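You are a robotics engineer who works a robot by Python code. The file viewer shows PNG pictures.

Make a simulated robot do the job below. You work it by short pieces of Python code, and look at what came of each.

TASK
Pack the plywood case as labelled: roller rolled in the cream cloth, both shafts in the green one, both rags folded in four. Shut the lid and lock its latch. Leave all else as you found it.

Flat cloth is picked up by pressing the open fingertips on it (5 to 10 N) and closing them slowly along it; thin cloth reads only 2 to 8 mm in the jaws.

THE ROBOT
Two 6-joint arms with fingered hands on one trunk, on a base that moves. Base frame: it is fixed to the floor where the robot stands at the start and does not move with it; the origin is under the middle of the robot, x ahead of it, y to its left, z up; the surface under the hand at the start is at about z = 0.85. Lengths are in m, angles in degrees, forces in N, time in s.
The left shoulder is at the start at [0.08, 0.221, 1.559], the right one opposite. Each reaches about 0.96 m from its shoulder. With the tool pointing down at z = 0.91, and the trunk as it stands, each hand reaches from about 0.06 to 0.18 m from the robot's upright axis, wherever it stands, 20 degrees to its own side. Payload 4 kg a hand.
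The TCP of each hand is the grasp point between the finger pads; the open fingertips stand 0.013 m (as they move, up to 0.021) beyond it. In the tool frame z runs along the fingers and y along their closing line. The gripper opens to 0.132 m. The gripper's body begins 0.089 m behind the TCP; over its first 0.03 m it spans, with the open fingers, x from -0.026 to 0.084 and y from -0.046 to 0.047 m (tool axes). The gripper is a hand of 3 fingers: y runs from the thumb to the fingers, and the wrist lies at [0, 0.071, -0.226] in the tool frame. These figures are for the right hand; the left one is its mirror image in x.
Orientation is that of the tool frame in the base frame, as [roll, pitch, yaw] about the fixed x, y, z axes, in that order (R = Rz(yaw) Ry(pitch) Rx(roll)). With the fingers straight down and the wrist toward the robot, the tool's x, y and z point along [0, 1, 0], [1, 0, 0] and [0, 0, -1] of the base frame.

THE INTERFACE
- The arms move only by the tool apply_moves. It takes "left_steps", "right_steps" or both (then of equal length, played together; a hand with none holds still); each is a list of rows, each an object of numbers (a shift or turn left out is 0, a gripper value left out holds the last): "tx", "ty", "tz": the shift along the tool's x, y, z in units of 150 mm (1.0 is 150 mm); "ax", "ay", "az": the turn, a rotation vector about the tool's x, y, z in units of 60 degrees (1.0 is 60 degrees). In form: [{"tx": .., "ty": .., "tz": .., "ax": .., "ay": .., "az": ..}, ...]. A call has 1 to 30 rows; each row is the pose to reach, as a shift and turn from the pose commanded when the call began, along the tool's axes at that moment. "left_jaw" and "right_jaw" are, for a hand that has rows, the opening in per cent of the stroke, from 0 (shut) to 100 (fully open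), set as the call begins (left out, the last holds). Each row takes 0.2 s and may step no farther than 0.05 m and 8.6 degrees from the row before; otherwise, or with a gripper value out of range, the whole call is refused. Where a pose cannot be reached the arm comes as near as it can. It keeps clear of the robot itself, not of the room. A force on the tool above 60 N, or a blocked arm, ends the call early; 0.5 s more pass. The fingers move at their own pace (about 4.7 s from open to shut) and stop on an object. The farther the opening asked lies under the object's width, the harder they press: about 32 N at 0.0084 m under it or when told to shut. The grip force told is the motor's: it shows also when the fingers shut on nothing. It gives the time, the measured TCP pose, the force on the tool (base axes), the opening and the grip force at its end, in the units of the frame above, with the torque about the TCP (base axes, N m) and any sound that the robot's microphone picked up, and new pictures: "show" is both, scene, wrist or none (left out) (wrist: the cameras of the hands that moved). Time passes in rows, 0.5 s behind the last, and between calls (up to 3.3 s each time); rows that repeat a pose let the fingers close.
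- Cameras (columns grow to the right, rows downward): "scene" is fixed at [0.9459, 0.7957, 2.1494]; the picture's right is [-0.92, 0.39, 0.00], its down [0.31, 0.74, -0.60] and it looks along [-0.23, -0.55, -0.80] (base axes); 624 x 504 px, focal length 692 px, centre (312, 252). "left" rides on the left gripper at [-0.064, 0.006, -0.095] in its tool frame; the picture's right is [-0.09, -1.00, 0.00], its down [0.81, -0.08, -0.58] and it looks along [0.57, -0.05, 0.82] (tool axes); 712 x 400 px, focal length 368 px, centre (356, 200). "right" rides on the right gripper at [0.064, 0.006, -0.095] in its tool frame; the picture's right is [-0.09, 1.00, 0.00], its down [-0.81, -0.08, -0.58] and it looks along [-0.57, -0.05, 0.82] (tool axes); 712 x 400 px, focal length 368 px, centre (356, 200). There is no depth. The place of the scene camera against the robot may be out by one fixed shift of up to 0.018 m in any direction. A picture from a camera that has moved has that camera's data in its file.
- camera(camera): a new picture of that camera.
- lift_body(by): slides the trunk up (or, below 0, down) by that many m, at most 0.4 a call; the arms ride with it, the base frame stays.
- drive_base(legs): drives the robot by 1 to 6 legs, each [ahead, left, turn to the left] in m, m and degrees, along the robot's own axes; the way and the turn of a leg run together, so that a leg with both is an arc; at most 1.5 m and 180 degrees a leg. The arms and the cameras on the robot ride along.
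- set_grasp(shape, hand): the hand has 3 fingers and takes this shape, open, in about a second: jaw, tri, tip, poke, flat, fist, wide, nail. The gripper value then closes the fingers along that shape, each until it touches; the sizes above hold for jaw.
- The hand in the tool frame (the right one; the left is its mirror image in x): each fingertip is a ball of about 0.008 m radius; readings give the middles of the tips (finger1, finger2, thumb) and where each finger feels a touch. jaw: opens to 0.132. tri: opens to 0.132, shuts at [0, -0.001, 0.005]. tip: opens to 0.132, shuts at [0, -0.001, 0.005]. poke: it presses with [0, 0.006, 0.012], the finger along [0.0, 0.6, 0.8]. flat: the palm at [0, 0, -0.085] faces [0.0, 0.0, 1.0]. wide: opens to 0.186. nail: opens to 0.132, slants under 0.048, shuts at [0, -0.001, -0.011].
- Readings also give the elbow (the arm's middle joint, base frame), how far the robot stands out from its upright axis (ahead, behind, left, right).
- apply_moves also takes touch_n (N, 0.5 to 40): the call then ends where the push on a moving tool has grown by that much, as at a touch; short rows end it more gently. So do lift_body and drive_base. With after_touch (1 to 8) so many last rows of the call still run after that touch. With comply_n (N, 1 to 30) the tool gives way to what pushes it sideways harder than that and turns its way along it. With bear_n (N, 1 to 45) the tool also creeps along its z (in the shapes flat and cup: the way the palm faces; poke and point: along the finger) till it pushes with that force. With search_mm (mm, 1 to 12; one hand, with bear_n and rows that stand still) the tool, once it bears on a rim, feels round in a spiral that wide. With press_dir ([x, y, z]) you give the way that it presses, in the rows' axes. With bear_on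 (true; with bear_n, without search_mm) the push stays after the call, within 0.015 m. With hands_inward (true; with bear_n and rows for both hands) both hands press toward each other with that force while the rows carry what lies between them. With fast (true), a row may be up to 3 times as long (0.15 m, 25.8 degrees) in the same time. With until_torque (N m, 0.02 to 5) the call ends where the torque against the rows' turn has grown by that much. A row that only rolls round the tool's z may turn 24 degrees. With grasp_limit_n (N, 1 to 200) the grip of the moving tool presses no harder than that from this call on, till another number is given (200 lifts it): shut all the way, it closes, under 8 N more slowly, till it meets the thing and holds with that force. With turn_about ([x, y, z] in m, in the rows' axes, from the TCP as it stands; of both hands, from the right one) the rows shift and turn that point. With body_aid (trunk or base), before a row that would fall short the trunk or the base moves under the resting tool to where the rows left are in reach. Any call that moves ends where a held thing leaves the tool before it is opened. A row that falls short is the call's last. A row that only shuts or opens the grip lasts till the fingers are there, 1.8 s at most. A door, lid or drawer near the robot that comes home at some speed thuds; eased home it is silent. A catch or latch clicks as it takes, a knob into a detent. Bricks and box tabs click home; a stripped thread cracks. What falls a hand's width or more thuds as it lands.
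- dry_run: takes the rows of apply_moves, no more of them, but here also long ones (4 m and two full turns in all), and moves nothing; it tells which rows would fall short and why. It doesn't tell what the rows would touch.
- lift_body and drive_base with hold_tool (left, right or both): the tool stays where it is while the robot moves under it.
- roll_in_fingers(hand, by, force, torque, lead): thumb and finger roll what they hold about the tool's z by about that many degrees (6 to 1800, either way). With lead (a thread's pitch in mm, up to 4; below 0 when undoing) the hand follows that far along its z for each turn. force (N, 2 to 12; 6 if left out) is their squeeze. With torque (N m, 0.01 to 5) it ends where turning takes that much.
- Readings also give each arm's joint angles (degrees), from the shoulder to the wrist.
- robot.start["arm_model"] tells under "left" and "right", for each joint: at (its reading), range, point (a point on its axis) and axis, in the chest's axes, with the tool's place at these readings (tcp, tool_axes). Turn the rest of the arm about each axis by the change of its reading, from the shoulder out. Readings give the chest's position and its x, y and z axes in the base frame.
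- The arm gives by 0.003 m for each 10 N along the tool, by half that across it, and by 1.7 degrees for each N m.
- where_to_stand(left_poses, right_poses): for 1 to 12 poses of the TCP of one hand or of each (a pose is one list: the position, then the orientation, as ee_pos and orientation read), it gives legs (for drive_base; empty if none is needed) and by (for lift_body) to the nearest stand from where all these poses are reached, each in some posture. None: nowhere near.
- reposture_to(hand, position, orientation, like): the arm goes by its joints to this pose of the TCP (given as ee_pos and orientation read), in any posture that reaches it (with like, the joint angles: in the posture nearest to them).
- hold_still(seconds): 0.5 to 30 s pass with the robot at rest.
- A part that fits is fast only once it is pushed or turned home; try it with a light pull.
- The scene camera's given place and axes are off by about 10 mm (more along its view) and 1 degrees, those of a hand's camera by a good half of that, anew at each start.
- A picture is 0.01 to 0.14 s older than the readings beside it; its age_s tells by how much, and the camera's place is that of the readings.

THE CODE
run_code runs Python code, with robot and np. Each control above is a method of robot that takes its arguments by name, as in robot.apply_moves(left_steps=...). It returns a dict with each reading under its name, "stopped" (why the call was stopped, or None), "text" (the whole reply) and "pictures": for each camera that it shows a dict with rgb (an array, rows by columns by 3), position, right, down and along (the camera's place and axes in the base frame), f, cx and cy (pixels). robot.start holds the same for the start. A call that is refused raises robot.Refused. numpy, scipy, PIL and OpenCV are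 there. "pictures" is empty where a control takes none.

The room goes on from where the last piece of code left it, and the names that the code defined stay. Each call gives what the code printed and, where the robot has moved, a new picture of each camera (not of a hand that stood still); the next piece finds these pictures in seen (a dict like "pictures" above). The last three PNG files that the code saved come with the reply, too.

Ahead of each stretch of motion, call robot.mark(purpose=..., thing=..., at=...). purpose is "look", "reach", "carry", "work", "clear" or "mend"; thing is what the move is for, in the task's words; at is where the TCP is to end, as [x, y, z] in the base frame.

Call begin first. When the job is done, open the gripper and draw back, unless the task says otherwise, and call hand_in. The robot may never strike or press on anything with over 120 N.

Request:
begin()

```text
The code runs in /workdir/runs/start0.
t: 0.0
left_ee_pos: [0.6004, 0.2215, 0.9427]
left_orientation: [179.9, 0.0, 89.9]
left_ft_force: [0.0, 0.0, 0.0]
left_moment: [0.0, 0.0, 0.0]
left_gripper_width: 0.1318
left_finger_force: 0.1
left_shape: jaw
left_fingertips: [[-0.0121, 0.074, 0.0054], [0.0114, 0.0743, 0.0049], [0.0007, -0.0746, 0.0038]]
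left_joint angles: [0.0, 38.5, 0.0, 37.7, -0.1, -116.0, -0.1]
left_elbow: [0.343, 0.221, 1.289]
right_ee_pos: [0.5999, -0.2208, 0.9425]
right_orientation: [-179.9, 0.0, 90.1]
right_ft_force: [0.0, 0.0, 0.0]
right_moment: [0.0, 0.0, 0.0]
right_gripper_width: 0.1318
right_finger_force: 0.0
right_shape: jaw
right_fingertips: [[0.0116, 0.0726, 0.0052], [-0.0119, 0.0736, 0.0049], [-0.0003, -0.0744, 0.0034]]
right_joint angles: [0.0, 38.7, 0.0, 37.4, -0.1, -115.9, 0.0]
right_elbow: [0.344, -0.221, 1.29]
trunk travel left (down, up): [-0.811, 0.029]
robot x, y, heading: [-0.0039, 0.0029, -0.0]
stands out: [0.73, 0.29, 0.29, 0.29]
chest position: [0.0056, -0.0, 1.5586]
chest axes: [[1.0, 0.0, -0.0036], [0.0, 1.0, 0.0], [0.0036, 0.0, 1.0]]
at 0 s; pictures: scene, right, left
```

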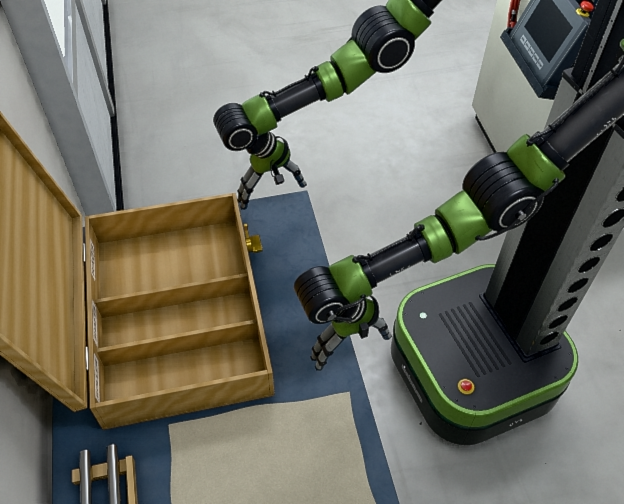

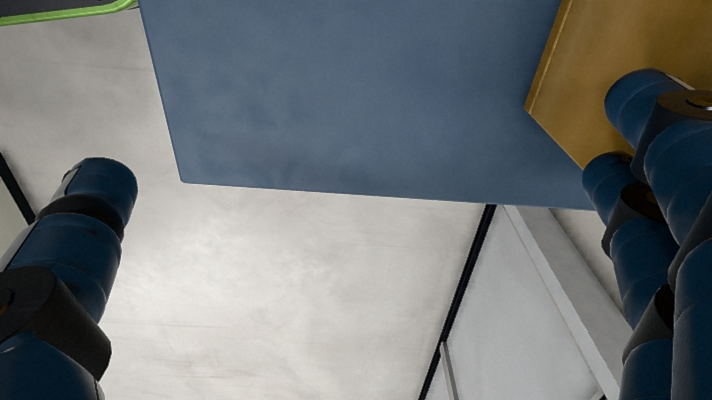

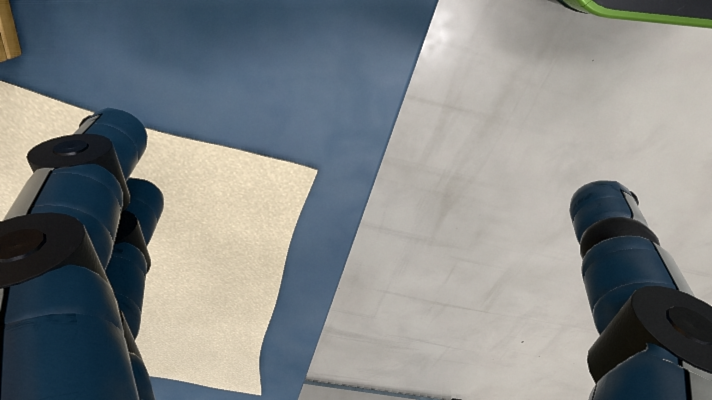

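```python
import numpy as np, cv2, json, time
from PIL import Image
s=robot.start
for k,v in s.items():
    if k not in('pictures','text'): print(k,v)
for k,p in s['pictures'].items():
    print(k,{a:b for a,b in p.items() if a!='rgb'},p['rgb'].shape)
def save(p,name,scale=2,crop=None):
    im=p['rgb'] if isinstance(p,dict) else p
    if crop: im=im[crop[1]:crop[3],crop[0]:crop[2]]
    im=cv2.resize(np.ascontiguousarray(im),None,fx=scale,fy=scale,interpolation=cv2.INTER_CUBIC)
    Image.fromarray(im).save(name)
save(s['pictures']['scene'],'a.png',2.5)
save(s['pictures']['scene'],'b.png',5,(60,180,300,440))
```

```text
stopped None
t 0.0
left_ee_pos [0.6004, 0.2215, 0.9427]
left_orientation [179.9, 0.0, 89.9]
left_ft_force [0.0, 0.0, 0.0]
left_moment [0.0, 0.0, 0.0]
left_gripper_width 0.1318
left_finger_force 0.1
left_shape jaw
left_fingertips [[-0.0121, 0.074, 0.0054], [0.0114, 0.0743, 0.0049], [0.0007, -0.0746, 0.0038]]
left_joint angles [0.0, 38.5, 0.0, 37.7, -0.1, -116.0, -0.1]
left_elbow [0.343, 0.221, 1.289]
right_ee_pos [0.5999, -0.2208, 0.9425]
right_orientation [-179.9, 0.0, 90.1]
right_ft_force [0.0, 0.0, 0.0]
right_moment [0.0, 0.0, 0.0]
right_gripper_width 0.1318
right_finger_force 0.0
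right_shape jaw
right_fingertips [[0.0116, 0.0726, 0.0052], [-0.0119, 0.0736, 0.0049], [-0.0003, -0.0744, 0.0034]]
right_joint angles [0.0, 38.7, 0.0, 37.4, -0.1, -115.9, 0.0]
right_elbow [0.344, -0.221, 1.29]
trunk travel left (down, up) [-0.811, 0.029]
robot x, y, heading [-0.0039, 0.0029, -0.0]
stands out [0.73, 0.29, 0.29, 0.29]
chest position [0.0056, -0.0, 1.5586]
chest axes [[1.0, 0.0, -0.0036], [0.0, 1.0, 0.0], [0.0036, 0.0, 1.0]]
arm_model {'left': {'at': [0.05, 38.53, 0.0, 37.74, -0.1, -115.96, -0.12], 'range': [[-107.0, 107.0], [-66.0, 124.0], [0.0, 0.0], [2.0, 147.0], [-164.0, 164.0], [-115.0, 115.0], [-172.0, 172.0]], 'point': [[0.074, 0.2209, 0.104], [0.0744, 0.2208, 0.0004], [0.1448, 0.2209, -0.0873], [0.3387, 0.2211, -0.2684], [0.4362, 0.2211, -0.3308], [0.6623, 0.2213, -0.3852], [0.6178, 0.2214, -0.4393]], 'axis': [[-0.0036, 0.0, 1.0], [0.0008, -1.0, 0.0], [0.0, 0.0, 0.0], [0.0008, -1.0, 0.0], [-0.9723, -0.0008, 0.2338], [0.0004, -1.0, -0.0017], [0.6359, -0.0011, 0.7718]], 'slides': [False, False, False, False, False, False, False], 'tcp': [0.5936, 0.2215, -0.6115], 'tool_axes': [[0.0013, 1.0, 0.0004], [1.0, -0.0013, 0.009], [0.009, 0.0003, -1.0]]}, 'right': {'at': [-0.03, 38.69, 0.0, 37.36, -0.06, -115.93, -0.03], 'range': [[-107.0, 107.0], [-66.0, 124.0], [0.0, 0.0], [2.0, 147.0], [-164.0, 164.0], [-115.0, 115.0], [-172.0, 172.0]], 'point': [[0.074, -0.2208, 0.104], [0.0744, -0.2208, 0.0004], [0.1451, -0.2208, -0.0871], [0.3394, -0.2207, -0.2676], [0.4367, -0.2206, -0.3305], [0.6626, -0.2205, -0.3857], [0.6179, -0.2206, -0.4396]], 'axis': [[0.0036, 0.0, -1.0], [0.0005, -1.0, 0.0], [0.0, 0.0, 0.0], [0.0005, -1.0, 0.0], [0.9714, 0.0005, -0.2376], [0.0008, -1.0, 0.001], [-0.6384, -0.0012, -0.7697]], 'slides': [False, False, False, False, False, False, False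], 'tcp': [0.5932, -0.2207, -0.6118], 'tool_axes': [[-0.0011, 1.0, -0.0007], [1.0, 0.0011, 0.0057], [0.0057, -0.0007, -1.0]]}}
scene {'position': array([0.9459, 0.7957, 2.1494]), 'right': array([-0.9217,  0.3878,  0.    ]), 'down': array([ 0.3114,  0.7401, -0.5961]), 'along': array([-0.2312, -0.5495, -0.8029]), 'f': 692.4, 'cx': 312.0, 'cy': 252.0, 'age_s': 0.089} (504, 624, 3)
right {'position': array([ 0.6055, -0.1579,  1.0383]), 'right': array([ 9.958e-01, -9.130e-02,  3.000e-04]), 'down': array([-0.0747, -0.8142,  0.5758]), 'along': array([-0.0524, -0.5734, -0.8175]), 'f': 367.7, 'cx': 356.0, 'cy': 200.0, 'age_s': 0.074} (400, 712, 3)
left {'position': array([0.6057, 0.1586, 1.0386]), 'right': array([-0.9958, -0.0919, -0.0035]), 'down': array([-0.0771,  0.8145,  0.575 ]), 'along': array([-0.05  ,  0.5728, -0.8182]), 'f': 367.7, 'cx': 356.0, 'cy': 200.0, 'age_s': 0.09} (400, 712, 3)
at 0 s; pictures: a.png, b.png
```

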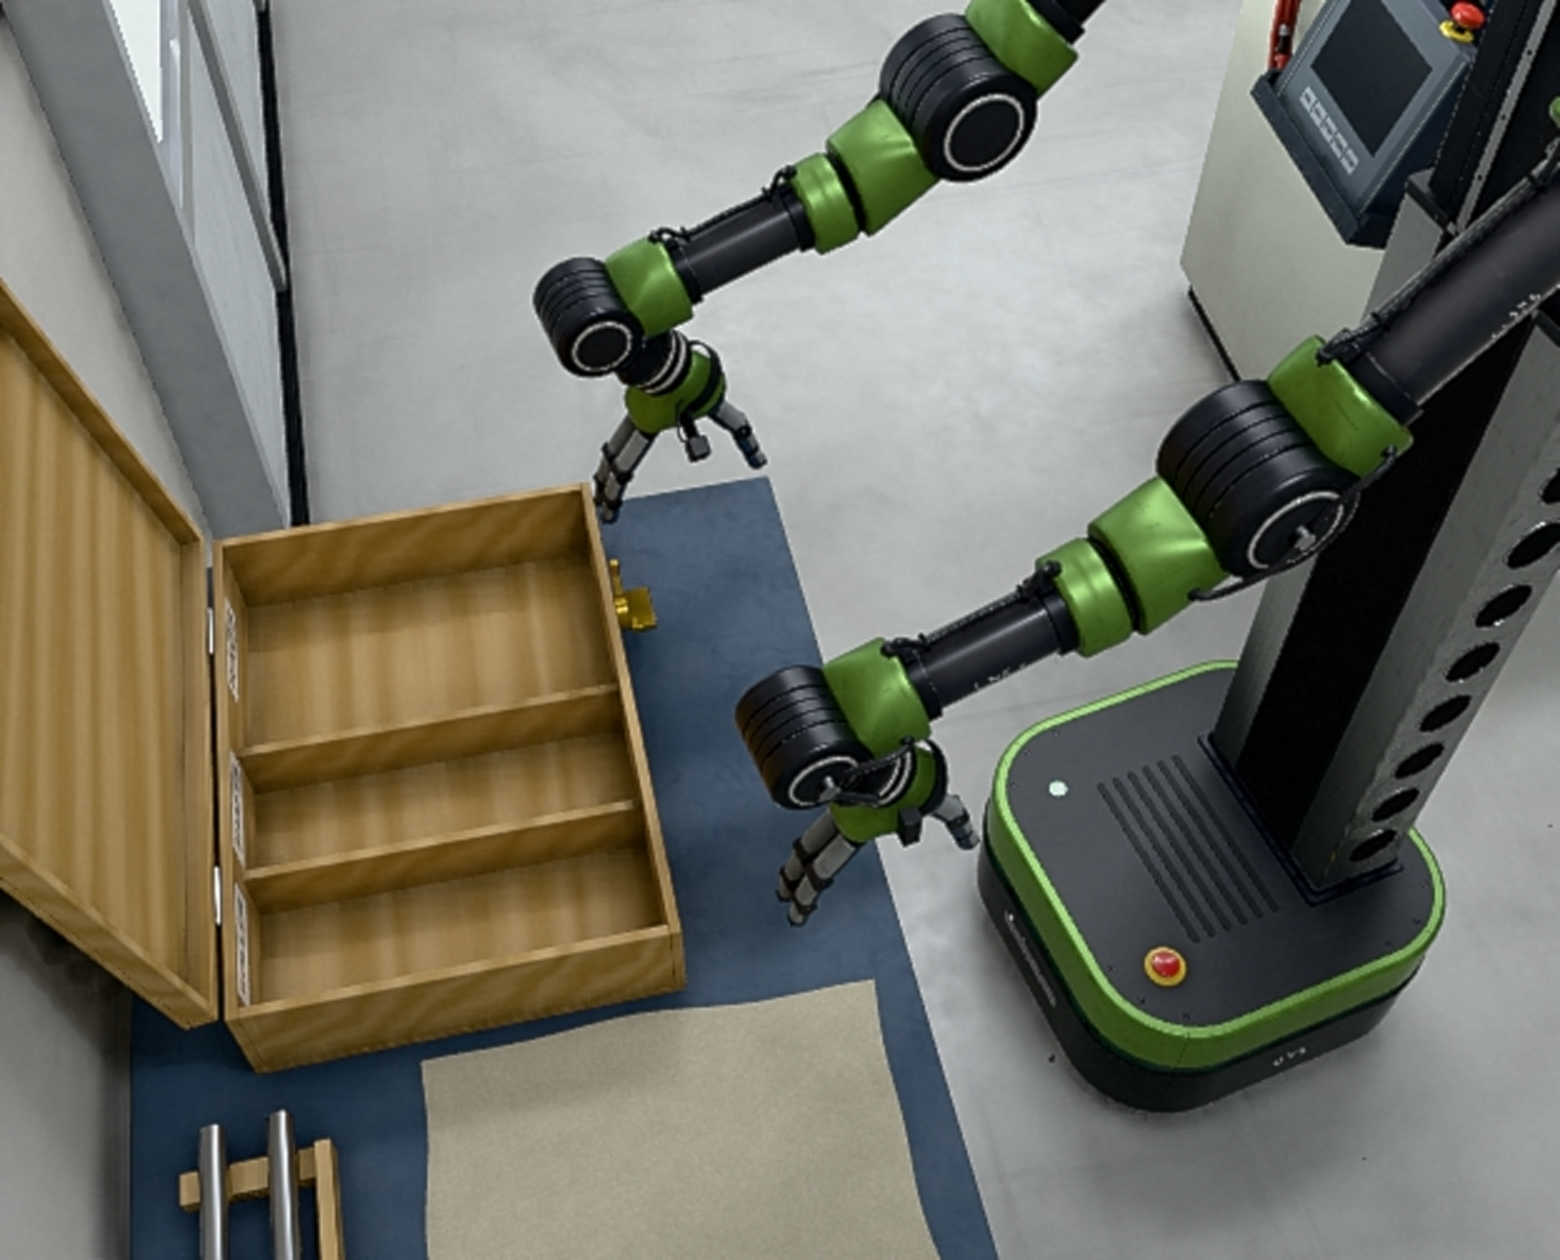

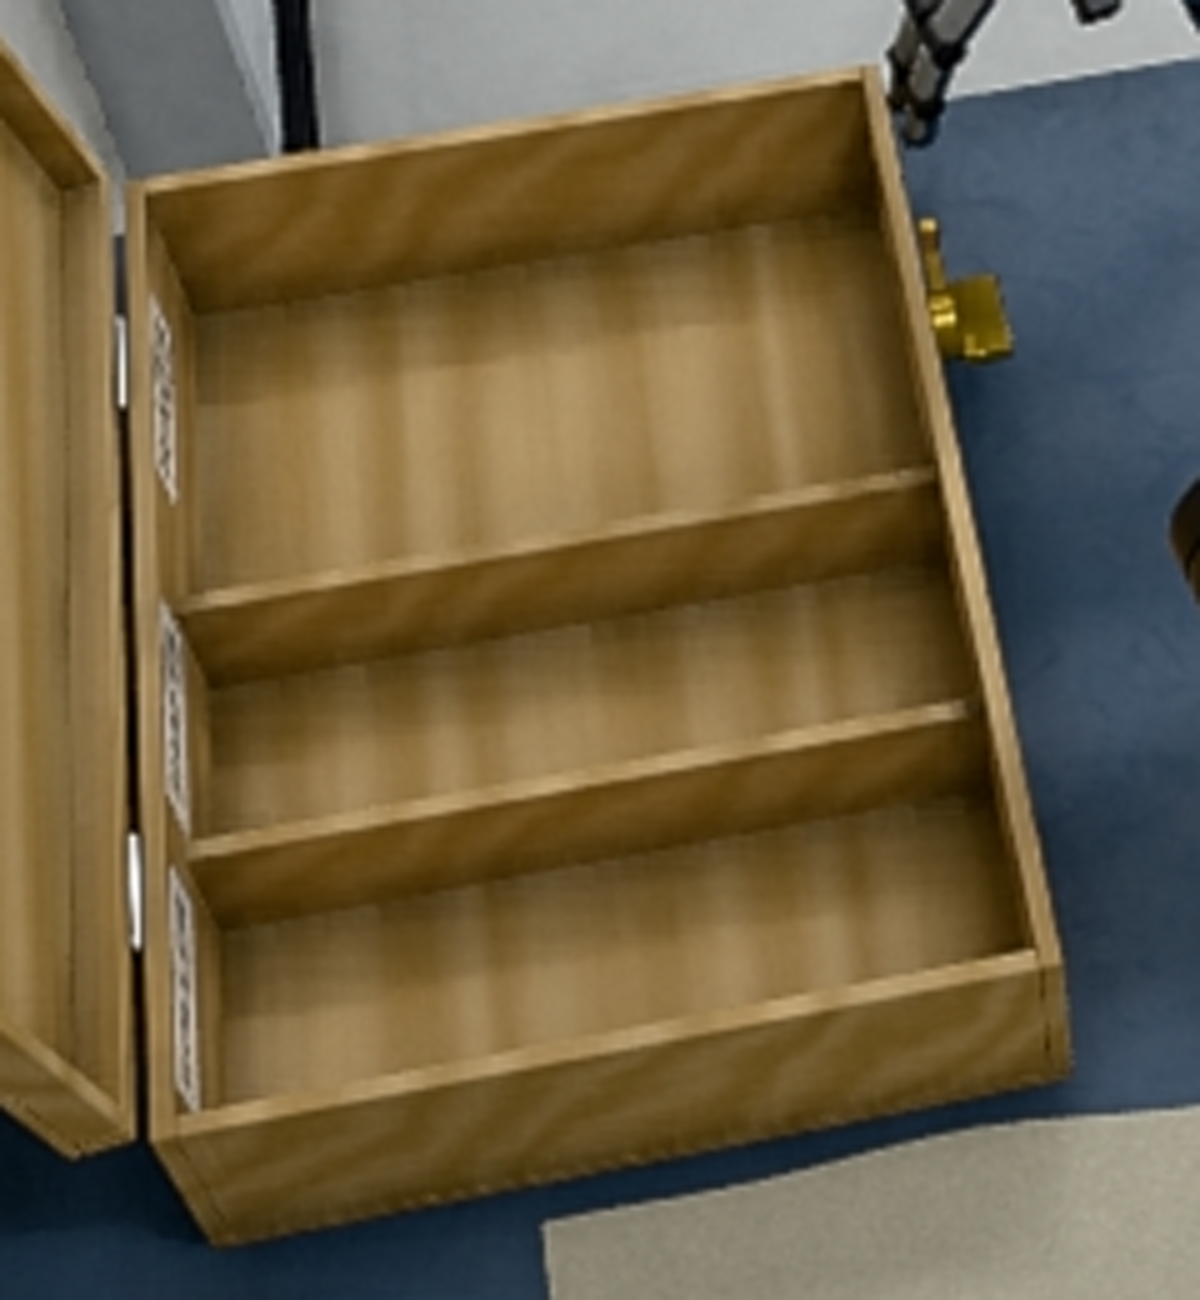

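```python
from scipy.spatial.transform import Rotation as Rot
def ray(p,u,v):
    d=np.array(p['along'])+np.array(p['right'])*(u-p['cx'])/p['f']+np.array(p['down'])*(v-p['cy'])/p['f']
    return d/np.linalg.norm(d)
def bp(p,u,v,z):
    d=ray(p,u,v);o=np.array(p['position']);return o+d*(z-o[2])/d[2]
def proj(p,X):
    X=np.array(X)-np.array(p['position'])
    zz=X@np.array(p['along'])
    return np.stack([p['cx']+p['f']*(X@np.array(p['right']))/zz,p['cy']+p['f']*(X@np.array(p['down']))/zz],-1)
def tri(obs):
    A=np.zeros((3,3));b=np.zeros(3)
    for p,u,v in obs:
        d=ray(p,u,v);M=np.eye(3)-np.outer(d,d);A+=M;b+=M@np.array(p['position'])
    X=np.linalg.solve(A,b)
    return X,[np.round(proj(p,X)-[u,v],1) for p,u,v in obs]
np.set_printoptions(precision=4,suppress=True,linewidth=150)
P0=s['pictures'];S0=P0['scene']
for n,(u,v) in dict(tablecorner=(768,477),tedge=(997,1258),clothA=(874,980),clothB=(422,1061),caseFLb=(686,988),caseBLb=(258,1072),back=(131,1000),back2=(131,1258)).items():
    print(n,bp(S0,u/2.5,v/2.5,.85))
for z in (.93,.95,.97):
  for n,(u,v) in dict(FL=(1058,962),FR=(875,66),BR=(128,184),BL=(152,1138)).items():
    print(z,n,bp(S0,60+u/5,180+v/5,z))
print(bp(P0['left'],318,170,.85),bp(P0['left'],261,395,.85),bp(P0['right'],181,182,.85),bp(P0['right'],525,108,.85))
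print(tri([(S0,768/2.5,477/2.5),(P0['right'],181,182)]))
print(tri([(S0,874/2.5,980/2.5),(P0['left'],318,170)]))
def topview(p,z,x0,x1,y0,y1,res=0.002):
    xs=np.arange(x1,x0,-res);ys=np.arange(y1,y0,-res)
    X,Y=np.meshgrid(xs,ys,indexing='ij');W=np.stack([X,Y,np.full_like(X,z)],-1)
    uv=proj(p,W).astype(np.float32)
    behind=((W-np.array(p['position']))@np.array(p['along']))<0.01
    uv[behind]=-100
    return cv2.remap(np.ascontiguousarray(p['rgb']),uv[...,0],uv[...,1],cv2.INTER_CUBIC)
def grid(im,x0,x1,y0,y1,res,step=0.1):
    im=im.copy()
    for x in np.arange(np.ceil(x0/step)*step,x1,step):
        r=int(round((x1-x)/res));cv2.line(im,(0,r),(im.shape[1],r),(255,0,0),1);cv2.putText(im,'%.2f'%x,(2,r-2),0,.45,(255,255,0),1)
    for y in np.arange(np.ceil(y0/step)*step,y1,step):
        c=int(round((y1-y)/res));cv2.line(im,(c,0),(c,im.shape[0]),(255,0,0),1);cv2.putText(im,'%.2f'%y,(c+2,12),0,.45,(255,255,0),1)
    return im
def tv(p,z,box,res=0.001,name='a.png',step=0.1):
    im=grid(topview(p,z,*box,res),*box,res,step);Image.fromarray(im).save(name);return im
tv(S0,.85,(0.3,1.4,-0.5,0.8))
```

```text
tablecorner [ 0.5088 -0.274   0.85  ]
tedge [0.6478 0.4994 0.85  ]
clothA [0.6387 0.2627 0.85  ]
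clothB [0.9964 0.1873 0.85  ]
caseFLb [0.7821 0.21   0.85  ]
caseBLb [1.1177 0.1461 0.85  ]
back [1.1986 0.0461 0.85  ]
back2 [1.2358 0.2521 0.85  ]
0.93 FL [0.7801 0.1992 0.93  ]
0.93 FR [ 0.6944 -0.2668  0.93  ]
0.93 BR [ 1.0317 -0.3311  0.93  ]
0.93 BL [1.12   0.1354 0.93  ]
0.95 FL [0.7828 0.209  0.95  ]
0.95 FR [ 0.6985 -0.2494  0.95  ]
0.95 BR [ 1.0303 -0.3126  0.95  ]
0.95 BL [1.1172 0.1462 0.95  ]
0.97 FL [0.7855 0.2188 0.97  ]
0.97 FR [ 0.7027 -0.2319  0.97  ]
0.97 BR [ 1.0289 -0.2941  0.97  ]
0.97 BL [1.1143 0.1571 0.97  ]
[0.6186 0.2711 0.85  ] [0.6669 0.5372 0.85  ] [ 0.4891 -0.267   0.85  ] [ 0.6885 -0.2385  0.85  ]
(array([ 0.5247, -0.2334,  0.9033]), [array([ 0.3, -1.2]), array([ 3.5, -5.9])])
(array([0.6287, 0.2661, 0.852 ]), [array([ 5.3, -0.8]), array([-17.4,  -7.1])])
at 0 s; pictures: a.png
```

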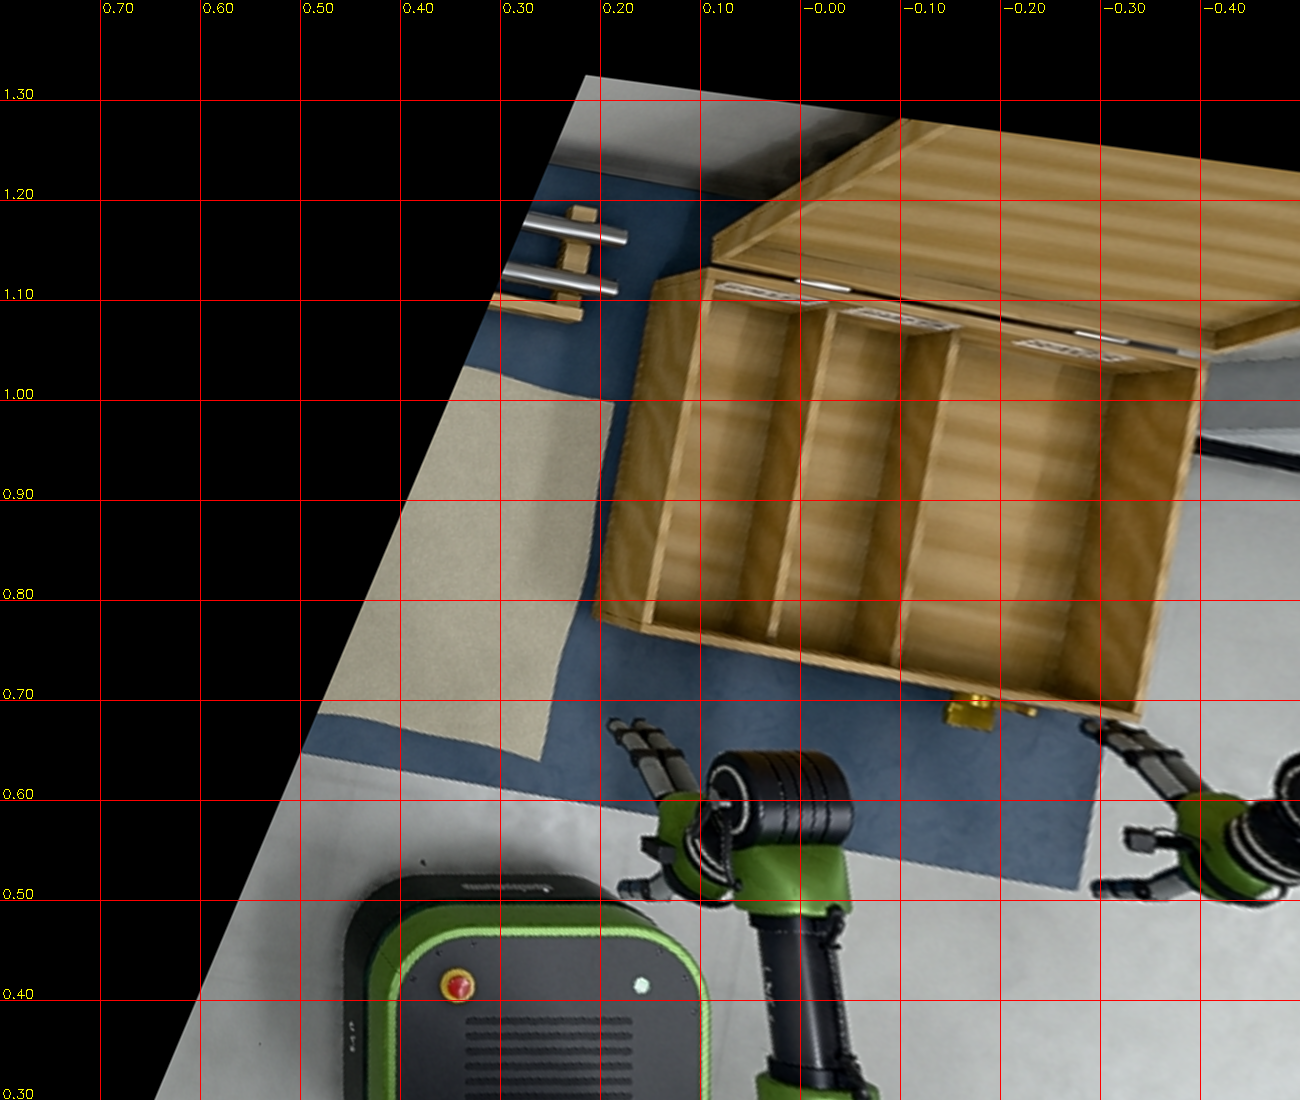

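```python
from scipy.optimize import least_squares
AM=s['arm_model']
def RR(o): return Rot.from_euler('xyz',o,degrees=True).as_matrix()
def EU(R): return Rot.from_matrix(R).as_euler('xyz',degrees=True)
def rodr(a,t):
    K=np.array([[0,-a[2],a[1]],[a[2],0,-a[0]],[-a[1],a[0],0]]);return np.eye(3)+np.sin(t)*K+(1-np.cos(t))*K@K
MOD={}
for h in('left','right'):
    m=AM[h];ax=np.array(m['axis']);n=np.linalg.norm(ax,axis=1);n[n==0]=1
    T=np.array(m['tool_axes']).T;U,_,V=np.linalg.svd(T)
    MOD[h]=dict(at=np.array(m['at']),rng=np.array(m['range']),pt=np.array(m['point']),ax=ax/n[:,None],tcp=np.array(m['tcp']),T=U@V)
def fk(h,q,pts=False):
    m=MOD[h];R=np.eye(3);t=np.zeros(3);P=[]
    for i in range(7):
        P.append(R@m['pt'][i]+t)
        if i==2: continue
        Ri=rodr(m['ax'][i],np.radians(q[i]-m['at'][i]));ti=m['pt'][i]-Ri@m['pt'][i]
        t=R@ti+t;R=R@Ri
    if pts: return R@m['tcp']+t,R@m['T'],np.array(P)
    return R@m['tcp']+t,R@m['T']
IDX=[0,1,3,4,5,6]
def ik(h,p,R,q0,chest):
    cp,cR=chest;pl=cR.T@(np.array(p)-cp);Rl=cR.T@R;m=MOD[h]
    lo=m['rng'][IDX,0]-1.5;hi=m['rng'][IDX,1]+1.5
    def f(x):
        q=np.zeros(7);q[IDX]=x;a,b=fk(h,q)
        return np.r_[(a-pl)*1000,np.degrees(Rot.from_matrix(b@Rl.T).as_rotvec())*3]
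    r=least_squares(f,np.clip(np.array(q0,float)[IDX],lo+.01,hi-.01),bounds=(lo,hi),xtol=1e-5,ftol=1e-6,max_nfev=60)
    q=np.zeros(7);q[IDX]=r.x;return q,np.linalg.norm(r.fun)
def ikall(h,p,R,chest):
    out=[]
    for q5 in(-120,-50,0,50,120):
      for q6 in(-70,70):
        for q7 in(-110,0,110):
            q,e=ik(h,p,R,[0,35,0,50,q5,q6,q7],chest)
            if e<1 and not any(np.abs(q-o).max()<2 for o in out): out.append(q)
    return out
TH=np.radians(-10.4)
def Rz(d): return rodr(np.array([0,0,1.]),np.radians(d))
def Rx(d): return rodr(np.array([1.,0,0]),np.radians(d))
def Ry(d): return rodr(np.array([0,1.,0]),np.radians(d))
def down(yaw):
    # tool z down, tool y (thumb->fingers) at azimuth yaw
    return Rz(yaw)@np.array([[0,1,0],[1,0,0],[0,0,-1.]])
ch=(np.array([0.0056,0,1.5586]),np.eye(3))
for hz in (1.56,1.40):
  ch=(np.array([0.0056,0,hz]),np.eye(3))
  for x in(0.45,0.6,0.75,0.9):
    for yaw in(0,45,90,135,180,-135,-90,-45):
        print(hz,x,yaw,[np.round(q[IDX]).astype(int).tolist() for q in ikall('left',[x,0.15,0.86],down(yaw),ch)])
```

```text
1.56 0.45 0 [[-9, 13, 63, 7, -116, 10]]
1.56 0.45 45 [[-3, 9, 69, 30, -105, 49], [-3, 9, 69, -150, 105, -131]]
1.56 0.45 90 [[0, 0, 79, -140, 82, -97], [0, 0, 79, 40, -82, 83]]
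1.56 0.45 135 [[-4, -7, 87, -148, 52, -55], [-4, -7, 87, 32, -52, 125]]
1.56 0.45 180 [[-13, -9, 89, -13, -41, -160]]
1.56 0.45 -135 [[-21, -4, 84, -40, -67, -102], [-21, -4, 84, 140, 67, 78]]
1.56 0.45 -90 [[-21, 4, 74, -37, -94, -67], [-21, 4, 74, 143, 94, 113]]
1.56 0.45 -45 [[-16, 11, 65, -19, -112, -30], [-16, 11, 65, 160, 112, 150]]
1.56 0.6 0 []
1.56 0.6 45 []
1.56 0.6 90 [[0, 30, 37, -138, 73, -105], [0, 30, 37, 42, -73, 75]]
1.56 0.6 135 [[-3, 18, 56, -144, 48, -60], [-3, 18, 56, 36, -48, 120]]
1.56 0.6 180 [[-9, 15, 61, -10, -36, -165]]
1.56 0.6 -135 [[-14, 21, 52, -41, -57, -102], [-14, 21, 51, 139, 57, 78]]
1.56 0.6 -90 [[-15, 38, 22, -40, -77, -59], [-15, 38, 22, 140, 76, 121]]
1.56 0.6 -45 []
1.56 0.75 0 []
1.56 0.75 45 []
1.56 0.75 90 []
1.56 0.75 135 []
1.56 0.75 180 []
1.56 0.75 -135 []
1.56 0.75 -90 []
1.56 0.75 -45 []
1.56 0.9 0 []
1.56 0.9 45 []
1.56 0.9 90 []
1.56 0.9 135 []
1.56 0.9 180 []
1.56 0.9 -135 []
1.56 0.9 -90 []
1.56 0.9 -45 []
1.4 0.45 0 []
1.4 0.45 45 []
1.4 0.45 90 [[0, -1, 107, -139, 103, -79], [0, -1, 108, 41, -103, 101]]
1.4 0.45 135 [[-4, -9, 115, -154, 76, -41], [-4, -9, 115, 26, -76, 139]]
1.4 0.45 180 [[-13, -11, 117, -9, -68, -166]]
1.4 0.45 -135 [[-21, -5, 112, -36, -88, -119], [-21, -5, 112, 144, 88, 61]]
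1.4 0.45 -90 [[-21, 3, 103, -42, -116, -84], [-21, 3, 103, 138, 116, 96]]
1.4 0.45 -45 []
1.4 0.6 0 []
1.4 0.6 45 []
1.4 0.6 90 [[0, 22, 77, -140, 97, -84], [0, 22, 77, 40, -97, 96]]
1.4 0.6 135 [[-3, 14, 89, -153, 73, -43], [-3, 14, 89, 27, -73, 137]]
1.4 0.6 180 [[-9, 12, 92, -6, -64, -170]]
1.4 0.6 -135 [[-14, 16, 86, -34, -81, -121], [-14, 16, 85, 146, 81, 59]]
1.4 0.6 -90 [[-15, 25, 72, -40, -106, -83], [-15, 25, 72, 140, 106, 97]]
1.4 0.6 -45 []
1.4 0.75 0 []
1.4 0.75 45 []
1.4 0.75 90 []
1.4 0.75 135 [[-2, 43, 43, -149, 58, -53], [-2, 43, 43, 31, -58, 127]]
1.4 0.75 180 [[-7, 38, 51, -6, -49, -171]]
1.4 0.75 -135 [[-11, 46, 36, -37, -63, -112], [-11, 46, 36, 143, 63, 68]]
1.4 0.75 -90 []
1.4 0.75 -45 []
1.4 0.9 0 []
1.4 0.9 45 []
1.4 0.9 90 []
1.4 0.9 135 []
1.4 0.9 180 []
1.4 0.9 -135 []
1.4 0.9 -90 []
1.4 0.9 -45 []
at 0 s; pictures: none, as the robot has not moved
```

```python
from scipy.spatial.transform import Slerp
import pickle
ST=dict(s);LOG=[];PICS={'start':P0}
def upd(r):
    for k,v in r.items():
        if k not in('pictures',): ST[k]=v
    LOG.append({k:v for k,v in r.items() if k!='pictures'})
    return r
def pose(h): return np.array(ST[h+'_ee_pos'],float),RR(ST[h+'_orientation'])
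def chest(): return np.array(ST['chest position'],float),np.array(ST['chest axes'],float).T
def qs(h): return np.array(ST[h+'_joint angles'],float)
def ang(A,B): return np.degrees(np.linalg.norm(Rot.from_matrix(A.T@B).as_rotvec()))
def seg(a,b,n,ease=False):
    sl=Slerp([0,1],Rot.from_matrix([a[1],b[1]]));out=[]
    for i in range(1,n+1):
        t=i/n
        out.append((a[0]+(b[0]-a[0])*t,sl(t).as_matrix()))
    return out
def path(a,wps,v=0.04,w=7.0,n=None,smooth=0):
    # polyline through the waypoints, resampled evenly; corners rounded by 'smooth' passes
    pts=[a]+[(np.array(p,float),R) for p,R in wps]
    L=[max(np.linalg.norm(pts[i+1][0]-pts[i][0])/v,ang(pts[i][1],pts[i+1][1])/w,1e-6) for i in range(len(pts)-1)]
    c=np.r_[0,np.cumsum(L)]
    if n is None: n=max(1,int(np.ceil(c[-1]-1e-6)))
    sl=Slerp(c,Rot.from_matrix([p[1] for p in pts]));ts=np.minimum(np.linspace(0,c[-1],n+1),c[-1])
    P=np.stack([np.interp(ts,c,[p[0][k] for p in pts]) for k in range(3)],1)
    for _ in range(smooth): P[1:-1]=0.25*P[:-2]+0.5*P[1:-1]+0.25*P[2:]
    Rs=sl(ts).as_matrix()
    return [(P[i],Rs[i]) for i in range(1,n+1)]
def rows(a,pl):
    out=[]
    for p,R in pl:
        t=a[1].T@(p-a[0])/0.15;r=np.degrees(Rot.from_matrix(a[1].T@R).as_rotvec())/60
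        out.append(dict(tx=float(t[0]),ty=float(t[1]),tz=float(t[2]),ax=float(r[0]),ay=float(r[1]),az=float(r[2])))
    return out
def chk(h,pl,ch=None,q=None,verbose=True,every=1):
    ch=ch or chest();q=qs(h) if q is None else q;bad=[];Q=[]
    for i,(p,R) in enumerate(pl):
        q,e=ik(h,p,R,q,ch);Q.append(q)
        if e>1.5: bad.append((i,round(e,1)))
    Q=np.array(Q)
    if verbose: print(h,'n',len(pl),'bad',bad,'qend',np.round(q[IDX]),'min',np.round(Q.min(0)[IDX]),'max',np.round(Q.max(0)[IDX]))
    return q,bad
def brief(r=None):
    r=r or ST
    print('t',r.get('t'),'stopped',r.get('stopped'),'base',ST['robot x, y, heading'],'chest',ST['chest position'])
    for h in('left','right'):
        print(' ',h,ST[h+'_ee_pos'],ST[h+'_orientation'],'F',ST[h+'_ft_force'],'w',ST[h+'_gripper_width'],'g',ST[h+'_finger_force'],'q',ST[h+'_joint angles'])
aL=pose('left');aR=pose('right')
pl=path(aL,[([0.60,0.26,1.10],Ry(-25)@down(-5)),([0.62,0.32,1.27],Ry(-42)@down(-10))],n=16,smooth=2)
pr=path(aR,[([0.56,-0.21,1.06],Ry(-15)@down(25)),([0.58,-0.14,1.17],Ry(-18)@down(80))],n=16,smooth=2)
chk('left',pl);chk('right',pr)
print(robot.dry_run(left_steps=rows(aL,pl),right_steps=rows(aR,pr))['text'])
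```

```text
left n 16 bad [(0, np.float64(11.6)), (1, np.float64(26.7)), (2, np.float64(34.2)), (3, np.float64(37.8)), (4, np.float64(39.6)), (5, np.float64(40.4)), (6, np.float64(40.3)), (7, np.float64(41.1)), (8, np.float64(43.2)), (9, np.float64(44.9)), (10, np.float64(46.5)), (11, np.float64(47.9)), (12, np.float64(49.1)), (13, np.float64(50.3)), (14, np.float64(51.3)), (15, np.float64(52.2))] qend [  12.   16.  121.   -6. -116.  -24.] min [   0.   12.   41.   -7. -116.  -24.] max [  12.   38.  121.   -1. -116.   -1.]
right n 16 bad [(0, np.float64(16.3)), (1, np.float64(35.5)), (2, np.float64(43.0)), (3, np.float64(46.1)), (4, np.float64(46.2)), (5, np.float64(46.1)), (6, np.float64(46.6)), (7, np.float64(45.6)), (8, np.float64(43.6)), (9, np.float64(41.0)), (10, np.float64(37.7)), (11, np.float64(33.8)), (12, np.float64(29.3)), (13, np.float64(24.2)), (14, np.float64(18.7)), (15, np.float64(12.8))] qend [ -19.   18.  107.  -48. -116.  -82.] min [ -19.   10.   39.  -48. -116.  -82.] max [  -1.   39.  107.   -3. -116.   -4.]
left hand would fall short: row 1, 2, 3, 4, 5, 6, 7, 8, 9, 10, 11, 12, 13, 14, 15, 16 (row 1: joint 5 at its end (1 is at the shoulder); short by 0.021 m and 3.0 degrees; no clear posture reaches the last pose from here; it does with the base -0.2 m ahead and 0.0 to the left; it does with the tool turned by [13.0, -25.0, 12.0] degrees about the base axes; with body_aid the robot looks for a place from which the rows are in reach)
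right hand would fall short: row 1, 2, 3, 4, 5, 6, 7, 8, 9, 10, 11, 12, 13, 14, 15, 16 (row 1: joint 5 at its end (1 is at the shoulder); short by 0.022 m and 5.0 degrees; no clear posture reaches the last pose from here; it does with the base 0.0 m ahead and 0.1 to the left; it does with the tool turned by [8.0, -12.0, 3.0] degrees about the base axes; with body_aid the robot looks for a place from which the rows are in reach)
left fingertips at the last pose, as now bent (base frame): [[0.674, 0.295, 1.315], [0.677, 0.319, 1.318], [0.565, 0.333, 1.219]]
right fingertips at the last pose, as now bent (base frame): [[0.58, -0.065, 1.167], [0.603, -0.069, 1.174], [0.567, -0.214, 1.163]]
at 0 s; pictures: scene
```

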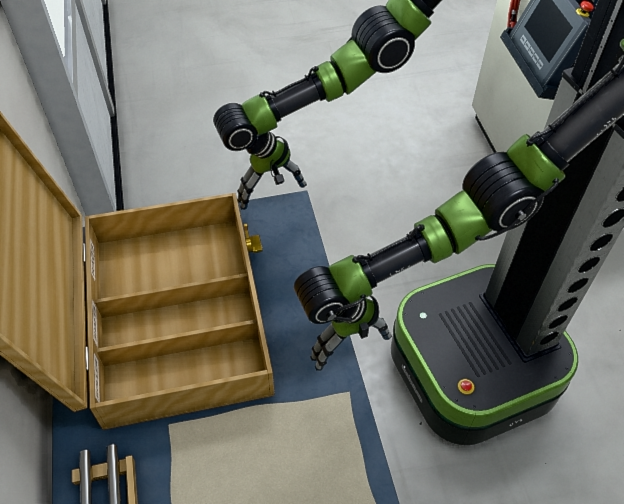

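```python
CAM={'left':(np.array([-0.064,0.006,-0.095]),np.array([[-0.09,-1,0],[0.81,-0.08,-0.58],[0.57,-0.05,0.82]])),
     'right':(np.array([0.064,0.006,-0.095]),np.array([[-0.09,1,0],[-0.81,-0.08,-0.58],[-0.57,-0.05,0.82]]))}
def wfk(h,q,ch=None):
    cp,cR=ch or chest();p,R=fk(h,q);return cp+cR@p,cR@R
def camat(h,p,R):
    c,A=CAM[h];return dict(position=p+R@c,right=R@A[0],down=R@A[1],along=R@A[2],f=367.7,cx=356,cy=200)
def jpath(h,qlist,n,ch=None,q0=None,fixstart=True):
    q0=qs(h) if q0 is None else q0
    Q=np.array([q0]+list(qlist),float);L=np.r_[0,np.cumsum(np.abs(np.diff(Q,axis=0)).max(1))]
    ts=np.linspace(0,L[-1],n+1);Qi=np.stack([np.interp(ts,L,Q[:,k]) for k in range(7)],1)
    for _ in range(2): Qi[1:-1]=.25*Qi[:-2]+.5*Qi[1:-1]+.25*Qi[2:]
    return [wfk(h,q,ch) for q in Qi[1:]]
def steps(a,pl):
    pp=[a]+pl
    return round(max(np.linalg.norm(pp[i+1][0]-pp[i][0]) for i in range(len(pl))),4),round(max(ang(pp[i+1][1],pp[i][1]) for i in range(len(pl))),2)
def lookq(h,cpos,target,q0,ch=None,wq=0.02,marg=6):
    m=MOD[h];cpos=np.array(cpos);target=np.array(target)
    def f(x):
        q=np.zeros(7);q[IDX]=x;c=camat(h,*wfk(h,q,ch));d=target-c['position'];d/=np.linalg.norm(d)
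        return np.r_[(c['position']-cpos)*100,(c['along']-d)*60,wq*(x-np.array(q0)[IDX])]
    lo=m['rng'][IDX,0]+marg;hi=m['rng'][IDX,1]-marg
    r=least_squares(f,np.clip(np.array(q0,float)[IDX],lo+.1,hi-.1),bounds=(lo,hi));q=np.zeros(7);q[IDX]=r.x;return q
def foot(c,z=.85): return [np.round(bp(c,u,v,z)[:2],2).tolist() if ray(c,u,v)[2]<-0.05 else None for u,v in((0,0),(712,0),(712,400),(0,400),(356,200))]
qL=lookq('left',[0.66,0.36,1.36],[0.98,0.85,0.85],qs('left'))
qR=lookq('right',[0.55,-0.10,1.22],[0.92,-0.06,0.87],[0,30,0,80,-40,-100,-80])
for h,q in(('left',qL),('right',qR)):
    p,R=wfk(h,q);c=camat(h,p,R);print(h,np.round(q),p,R.T,c['position'],foot(c))
    pl=jpath(h,[q],16);print(steps(pose(h),pl));print(np.array([np.r_[p,p+R@[0,.074,.013],p+R@[0,-.074,.013]] for p,R in pl]))
```

```text
left [  23.   30.    0.  101.   20. -109.   20.] [0.7093 0.4316 1.284 ] [[-0.4532  0.8092 -0.374 ]
 [ 0.3089  0.5361  0.7856]
 [ 0.8362  0.2404 -0.4929]] [0.6607 0.3602 1.3595] [None, [0.9, 0.28], [0.54, 0.47], None, [0.98, 0.85]]
(np.float64(0.0292), np.float64(4.81))
[[0.6157 0.2313 0.9576 0.6904 0.2346 0.9499 0.5429 0.2279 0.9394]
 [0.6339 0.2424 0.9721 0.7087 0.2492 0.9694 0.5627 0.2355 0.9491]
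 [0.6508 0.2544 0.9881 0.7252 0.2646 0.9904 0.5817 0.2441 0.9603]
 [0.6662 0.2671 1.0054 0.7397 0.2807 1.0125 0.5997 0.2535 0.9731]
 [0.68   0.2804 1.0239 0.7522 0.2974 1.0359 0.6165 0.2637 0.9874]
 [0.6922 0.2943 1.0437 0.7626 0.3145 1.0603 0.632  0.2745 1.0031]
 [0.7026 0.3085 1.0645 0.7708 0.3319 1.0857 0.6462 0.286  1.0202]
 [0.7111 0.323  1.0864 0.7767 0.3493 1.1119 0.6589 0.2979 1.0386]
 [0.7178 0.3376 1.1091 0.7804 0.3668 1.1387 0.6699 0.3102 1.0581]
 [0.7225 0.3522 1.1326 0.7817 0.384  1.1662 0.6793 0.3227 1.0787]
 [0.7253 0.3666 1.1568 0.7808 0.4009 1.1941 0.687  0.3353 1.1003]
 [0.726  0.3808 1.1816 0.7776 0.4172 1.2223 0.6928 0.3479 1.1228]
 [0.7248 0.3945 1.2068 0.7722 0.4329 1.2507 0.6967 0.3603 1.1461]
 [0.7216 0.4076 1.2324 0.7646 0.4477 1.2791 0.6988 0.3724 1.1701]
 [0.7164 0.42   1.2581 0.7548 0.4616 1.3075 0.699  0.384  1.1945]
 [0.7093 0.4316 1.284  0.743  0.4744 1.3357 0.6973 0.395  1.2195]]
right [ -20.   28.    0.   89.  -42. -109.  -90.] [ 0.6322 -0.0914  1.14  ] [[-0.97   -0.1261 -0.2079]
 [-0.1374  0.9897  0.0412]
 [ 0.2006  0.0685 -0.9773]] [ 0.5502 -0.1001  1.2198] [[0.68, -0.39], [0.66, 0.28], [2.24, 1.58], [1.78, -1.07], [0.94, -0.06]]
(np.float64(0.0179), np.float64(6.98))
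[[ 0.6101 -0.2113  0.9529  0.6842 -0.203   0.9439  0.5373 -0.2191  0.936 ]
 [ 0.6215 -0.201   0.9619  0.6946 -0.1845  0.9564  0.5509 -0.2165  0.9416]
 [ 0.6315 -0.1904  0.9718  0.7024 -0.1658  0.9694  0.5639 -0.2134  0.9484]
 [ 0.6398 -0.1797  0.9824  0.7077 -0.1473  0.9827  0.5761 -0.2099  0.9564]
 [ 0.6466 -0.169   0.9936  0.7104 -0.1293  0.9962  0.5875 -0.206   0.9656]
 [ 0.6518 -0.1586  1.0054  0.7107 -0.112   1.0097  0.5981 -0.2019  0.9758]
 [ 0.6555 -0.1484  1.0176  0.7088 -0.0957  1.023   0.6077 -0.1976  0.9871]
 [ 0.6578 -0.1388  1.0302  0.7048 -0.0806  1.0361  0.6162 -0.1932  0.9992]
 [ 0.6586 -0.1298  1.0432  0.699  -0.0668  1.0489  0.6238 -0.1888  1.0123]
 [ 0.6581 -0.1216  1.0563  0.6916 -0.0545  1.0614  0.6302 -0.1845  1.0262]
 [ 0.6564 -0.1141  1.0698  0.6828 -0.0439  1.0735  0.6356 -0.1803  1.0409]
 [ 0.6536 -0.1076  1.0834  0.6728 -0.035   1.0853  0.6398 -0.1763  1.0564]
 [ 0.6496 -0.102   1.0972  0.6618 -0.0278  1.0968  0.6429 -0.1726  1.0725]
 [ 0.6447 -0.0974  1.1113  0.65   -0.0225  1.1081  0.6448 -0.1692  1.0892]
 [ 0.6389 -0.0939  1.1255  0.6376 -0.019   1.1193  0.6455 -0.1663  1.1065]
 [ 0.6322 -0.0914  1.14    0.6246 -0.0173  1.1303  0.645  -0.1638  1.1242]]
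at 0 s; pictures: none, as the robot has not moved
```

```python
pl=jpath('left',[qL],17)
pr=jpath('right',[[-1,27,0,59,-3,-114,-6],qR],17)
print(steps(pose('left'),pl),steps(pose('right'),pr))
print(np.array([np.r_[p,p+R@[0,.082,.013],p+R@[0,-.074,.013]] for p,R in pr])[:9])
d=robot.dry_run(left_steps=rows(pose('left'),pl),right_steps=rows(pose('right'),pr));print(d['text'])
```

```text
(np.float64(0.0275), np.float64(4.54)) (np.float64(0.0196), np.float64(7.26))
[[ 0.5998 -0.2193  0.9423  0.6824 -0.2166  0.9345  0.5268 -0.2216  0.9247]
 [ 0.6014 -0.2171  0.9421  0.6842 -0.2114  0.9391  0.5297 -0.2219  0.9203]
 [ 0.6037 -0.2134  0.9455  0.6862 -0.2036  0.947   0.5336 -0.2217  0.9198]
 [ 0.6091 -0.2067  0.9534  0.6903 -0.1904  0.9588  0.5412 -0.2204  0.9243]
 [ 0.6173 -0.1969  0.9649  0.696  -0.172   0.9734  0.5524 -0.2179  0.9332]
 [ 0.6259 -0.1855  0.9782  0.7007 -0.1512  0.9891  0.5651 -0.2143  0.9447]
 [ 0.6332 -0.1739  0.9922  0.7029 -0.1305  1.0045  0.5773 -0.2102  0.9575]
 [ 0.6389 -0.1624  1.0063  0.7025 -0.1107  1.0195  0.5887 -0.2058  0.971 ]
 [ 0.643  -0.1514  1.0207  0.6996 -0.0921  1.0339  0.5991 -0.2011  0.9854]]
left hand would fall short: row 1 (row 1: joint 5 at its end (1 is at the shoulder); short by 0.011 m and 2.0 degrees; another posture of the arm reaches the last pose; with body_aid the robot looks for a place from which the rows are in reach)
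left fingertips at the last pose, as now bent (base frame): [[0.739, 0.463, 1.346], [0.728, 0.482, 1.337], [0.687, 0.392, 1.225]]
right fingertips at the last pose, as now bent (base frame): [[0.609, -0.019, 1.137], [0.633, -0.016, 1.142], [0.641, -0.165, 1.134]]
at 0 s; pictures: scene
```

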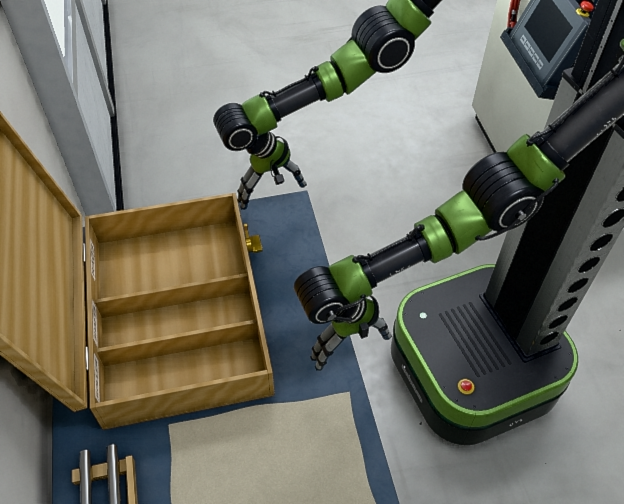

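```python
pl=jpath('left',[[3,35,0,50,2,-111,2],qL],17)
pr=jpath('right',[[-1,20,0,72,-5,-111,-10],qR],17)
print(steps(pose('left'),pl),steps(pose('right'),pr))
T=np.array([np.r_[p,p+R@[0,.082,.013],p+R@[0,-.074,.013]] for p,R in pr]);print(T[:9])
d=robot.dry_run(left_steps=rows(pose('left'),pl),right_steps=rows(pose('right'),pr));print(d['text'])
ok=all((t[3]<0.683) or (t[5]>0.975) for t in T)
print(ok)
if ok:
    robot.mark(purpose='look',thing='the cloths, rags, roller and case labels',at=pl[-1][0].tolist())
    r=upd(robot.apply_moves(left_steps=rows(pose('left'),pl),right_steps=rows(pose('right'),pr),show='both'));brief(r)
    PICS['s1']=r['pictures']
    save(r['pictures']['left'],'a.png',2);save(r['pictures']['right'],'b.png',2)
```

```text
(np.float64(0.0287), np.float64(4.58)) (np.float64(0.0213), np.float64(7.83))
[[ 0.6015 -0.2203  0.9419  0.6842 -0.2174  0.935   0.5287 -0.2227  0.9235]
 [ 0.6041 -0.2193  0.9416  0.687  -0.2136  0.9404  0.5329 -0.2242  0.9181]
 [ 0.605  -0.2184  0.9438  0.6874 -0.2097  0.9484  0.5358 -0.2258  0.9155]
 [ 0.6048 -0.2168  0.9491  0.6863 -0.2048  0.9592  0.538  -0.2271  0.9162]
 [ 0.6064 -0.2126  0.9582  0.6863 -0.1953  0.9729  0.5424 -0.2272  0.9216]
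 [ 0.612  -0.2041  0.9708  0.6891 -0.1787  0.9884  0.5514 -0.2254  0.9318]
 [ 0.6201 -0.1922  0.9852  0.6928 -0.1569  1.0043  0.5638 -0.2216  0.9452]
 [ 0.6277 -0.1792  1.0003  0.6947 -0.1342  1.0197  0.5765 -0.2168  0.9601]
 [ 0.6336 -0.1664  1.0155  0.6938 -0.1124  1.0343  0.5884 -0.2115  0.9758]]
every row is in reach
left fingertips at the last pose, as now bent (base frame): [[0.739, 0.463, 1.346], [0.728, 0.482, 1.337], [0.687, 0.392, 1.225]]
right fingertips at the last pose, as now bent (base frame): [[0.609, -0.019, 1.137], [0.633, -0.016, 1.142], [0.641, -0.165, 1.134]]
False
at 0 s; pictures: scene
```

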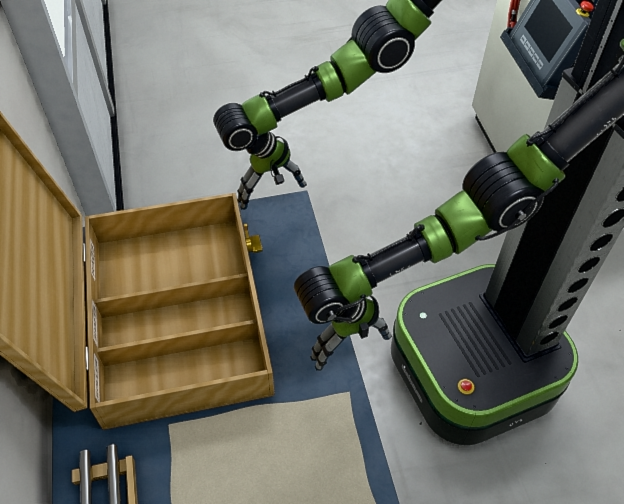

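```python
pr=jpath('right',[[-1,27,0,54,-2,-113.5,-3],[-6,19,0,77,-12,-112,-25],qR],17)
print(steps(pose('left'),pl),steps(pose('right'),pr))
T=np.array([np.r_[p,p+R@[0,.082,.013],p+R@[0,-.074,.013]] for p,R in pr]);print(T[:9])
d=robot.dry_run(left_steps=rows(pose('left'),pl),right_steps=rows(pose('right'),pr));print(d['text'])
ok=all((t[3]<0.683) or (t[5]>0.975) for t in T) and max(steps(pose('right'),pr))<8.5
print(ok)
if ok:
    robot.mark(purpose='look',thing='the cloths, rags, roller and case labels',at=pl[-1][0].tolist())
    r=upd(robot.apply_moves(left_steps=rows(pose('left'),pl),right_steps=rows(pose('right'),pr),show='both'));brief(r)
    PICS['s1']=r['pictures']
    save(r['pictures']['left'],'a.png',2);save(r['pictures']['right'],'b.png',2)
```

```text
(np.float64(0.0287), np.float64(4.58)) (np.float64(0.0208), np.float64(7.5))
[[ 0.5907 -0.2189  0.9333  0.6733 -0.2167  0.9245  0.5175 -0.2208  0.9166]
 [ 0.5854 -0.2157  0.9264  0.6681 -0.2104  0.9218  0.5132 -0.2203  0.9059]
 [ 0.5847 -0.2102  0.9273  0.667  -0.1996  0.9275  0.5143 -0.2194  0.9028]
 [ 0.5892 -0.2019  0.9371  0.67   -0.1834  0.9425  0.5217 -0.2175  0.908 ]
 [ 0.5954 -0.1918  0.9525  0.673  -0.1643  0.9629  0.5321 -0.215   0.9193]
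 [ 0.6008 -0.1814  0.9697  0.6739 -0.1448  0.984   0.5426 -0.212   0.9334]
 [ 0.6065 -0.171   0.9863  0.6742 -0.1258  1.0028  0.5537 -0.2087  0.9484]
 [ 0.6129 -0.1606  1.0018  0.6744 -0.1075  1.0188  0.5659 -0.205   0.9636]
 [ 0.6192 -0.1504  1.0168  0.6738 -0.0901  1.0331  0.5782 -0.2009  0.9791]]
every row is in reach
left fingertips at the last pose, as now bent (base frame): [[0.739, 0.463, 1.346], [0.728, 0.482, 1.337], [0.687, 0.392, 1.225]]
right fingertips at the last pose, as now bent (base frame): [[0.609, -0.019, 1.137], [0.633, -0.016, 1.142], [0.641, -0.165, 1.134]]
True
t 4.8 stopped None base [-0.0039, 0.0029, -0.0] chest [0.0046, 0.0014, 1.5585]
  left [0.7067, 0.4316, 1.2851] [122.0, 22.0, 119.2] F [-0.2, 0.9, 1.1] w 0.1318 g 0.2 q [23.0, 29.3, 0.0, 103.2, 19.9, -109.8, 20.3]
  right [0.6299, -0.0907, 1.141] [177.8, 12.0, -172.5] F [1.7, 2.5, -1.9] w 0.1318 g 0.0 q [-20.5, 26.9, 0.0, 90.7, -42.2, -109.7, -90.5]
at 5 s; pictures: scene, right, left, a.png, b.png
```

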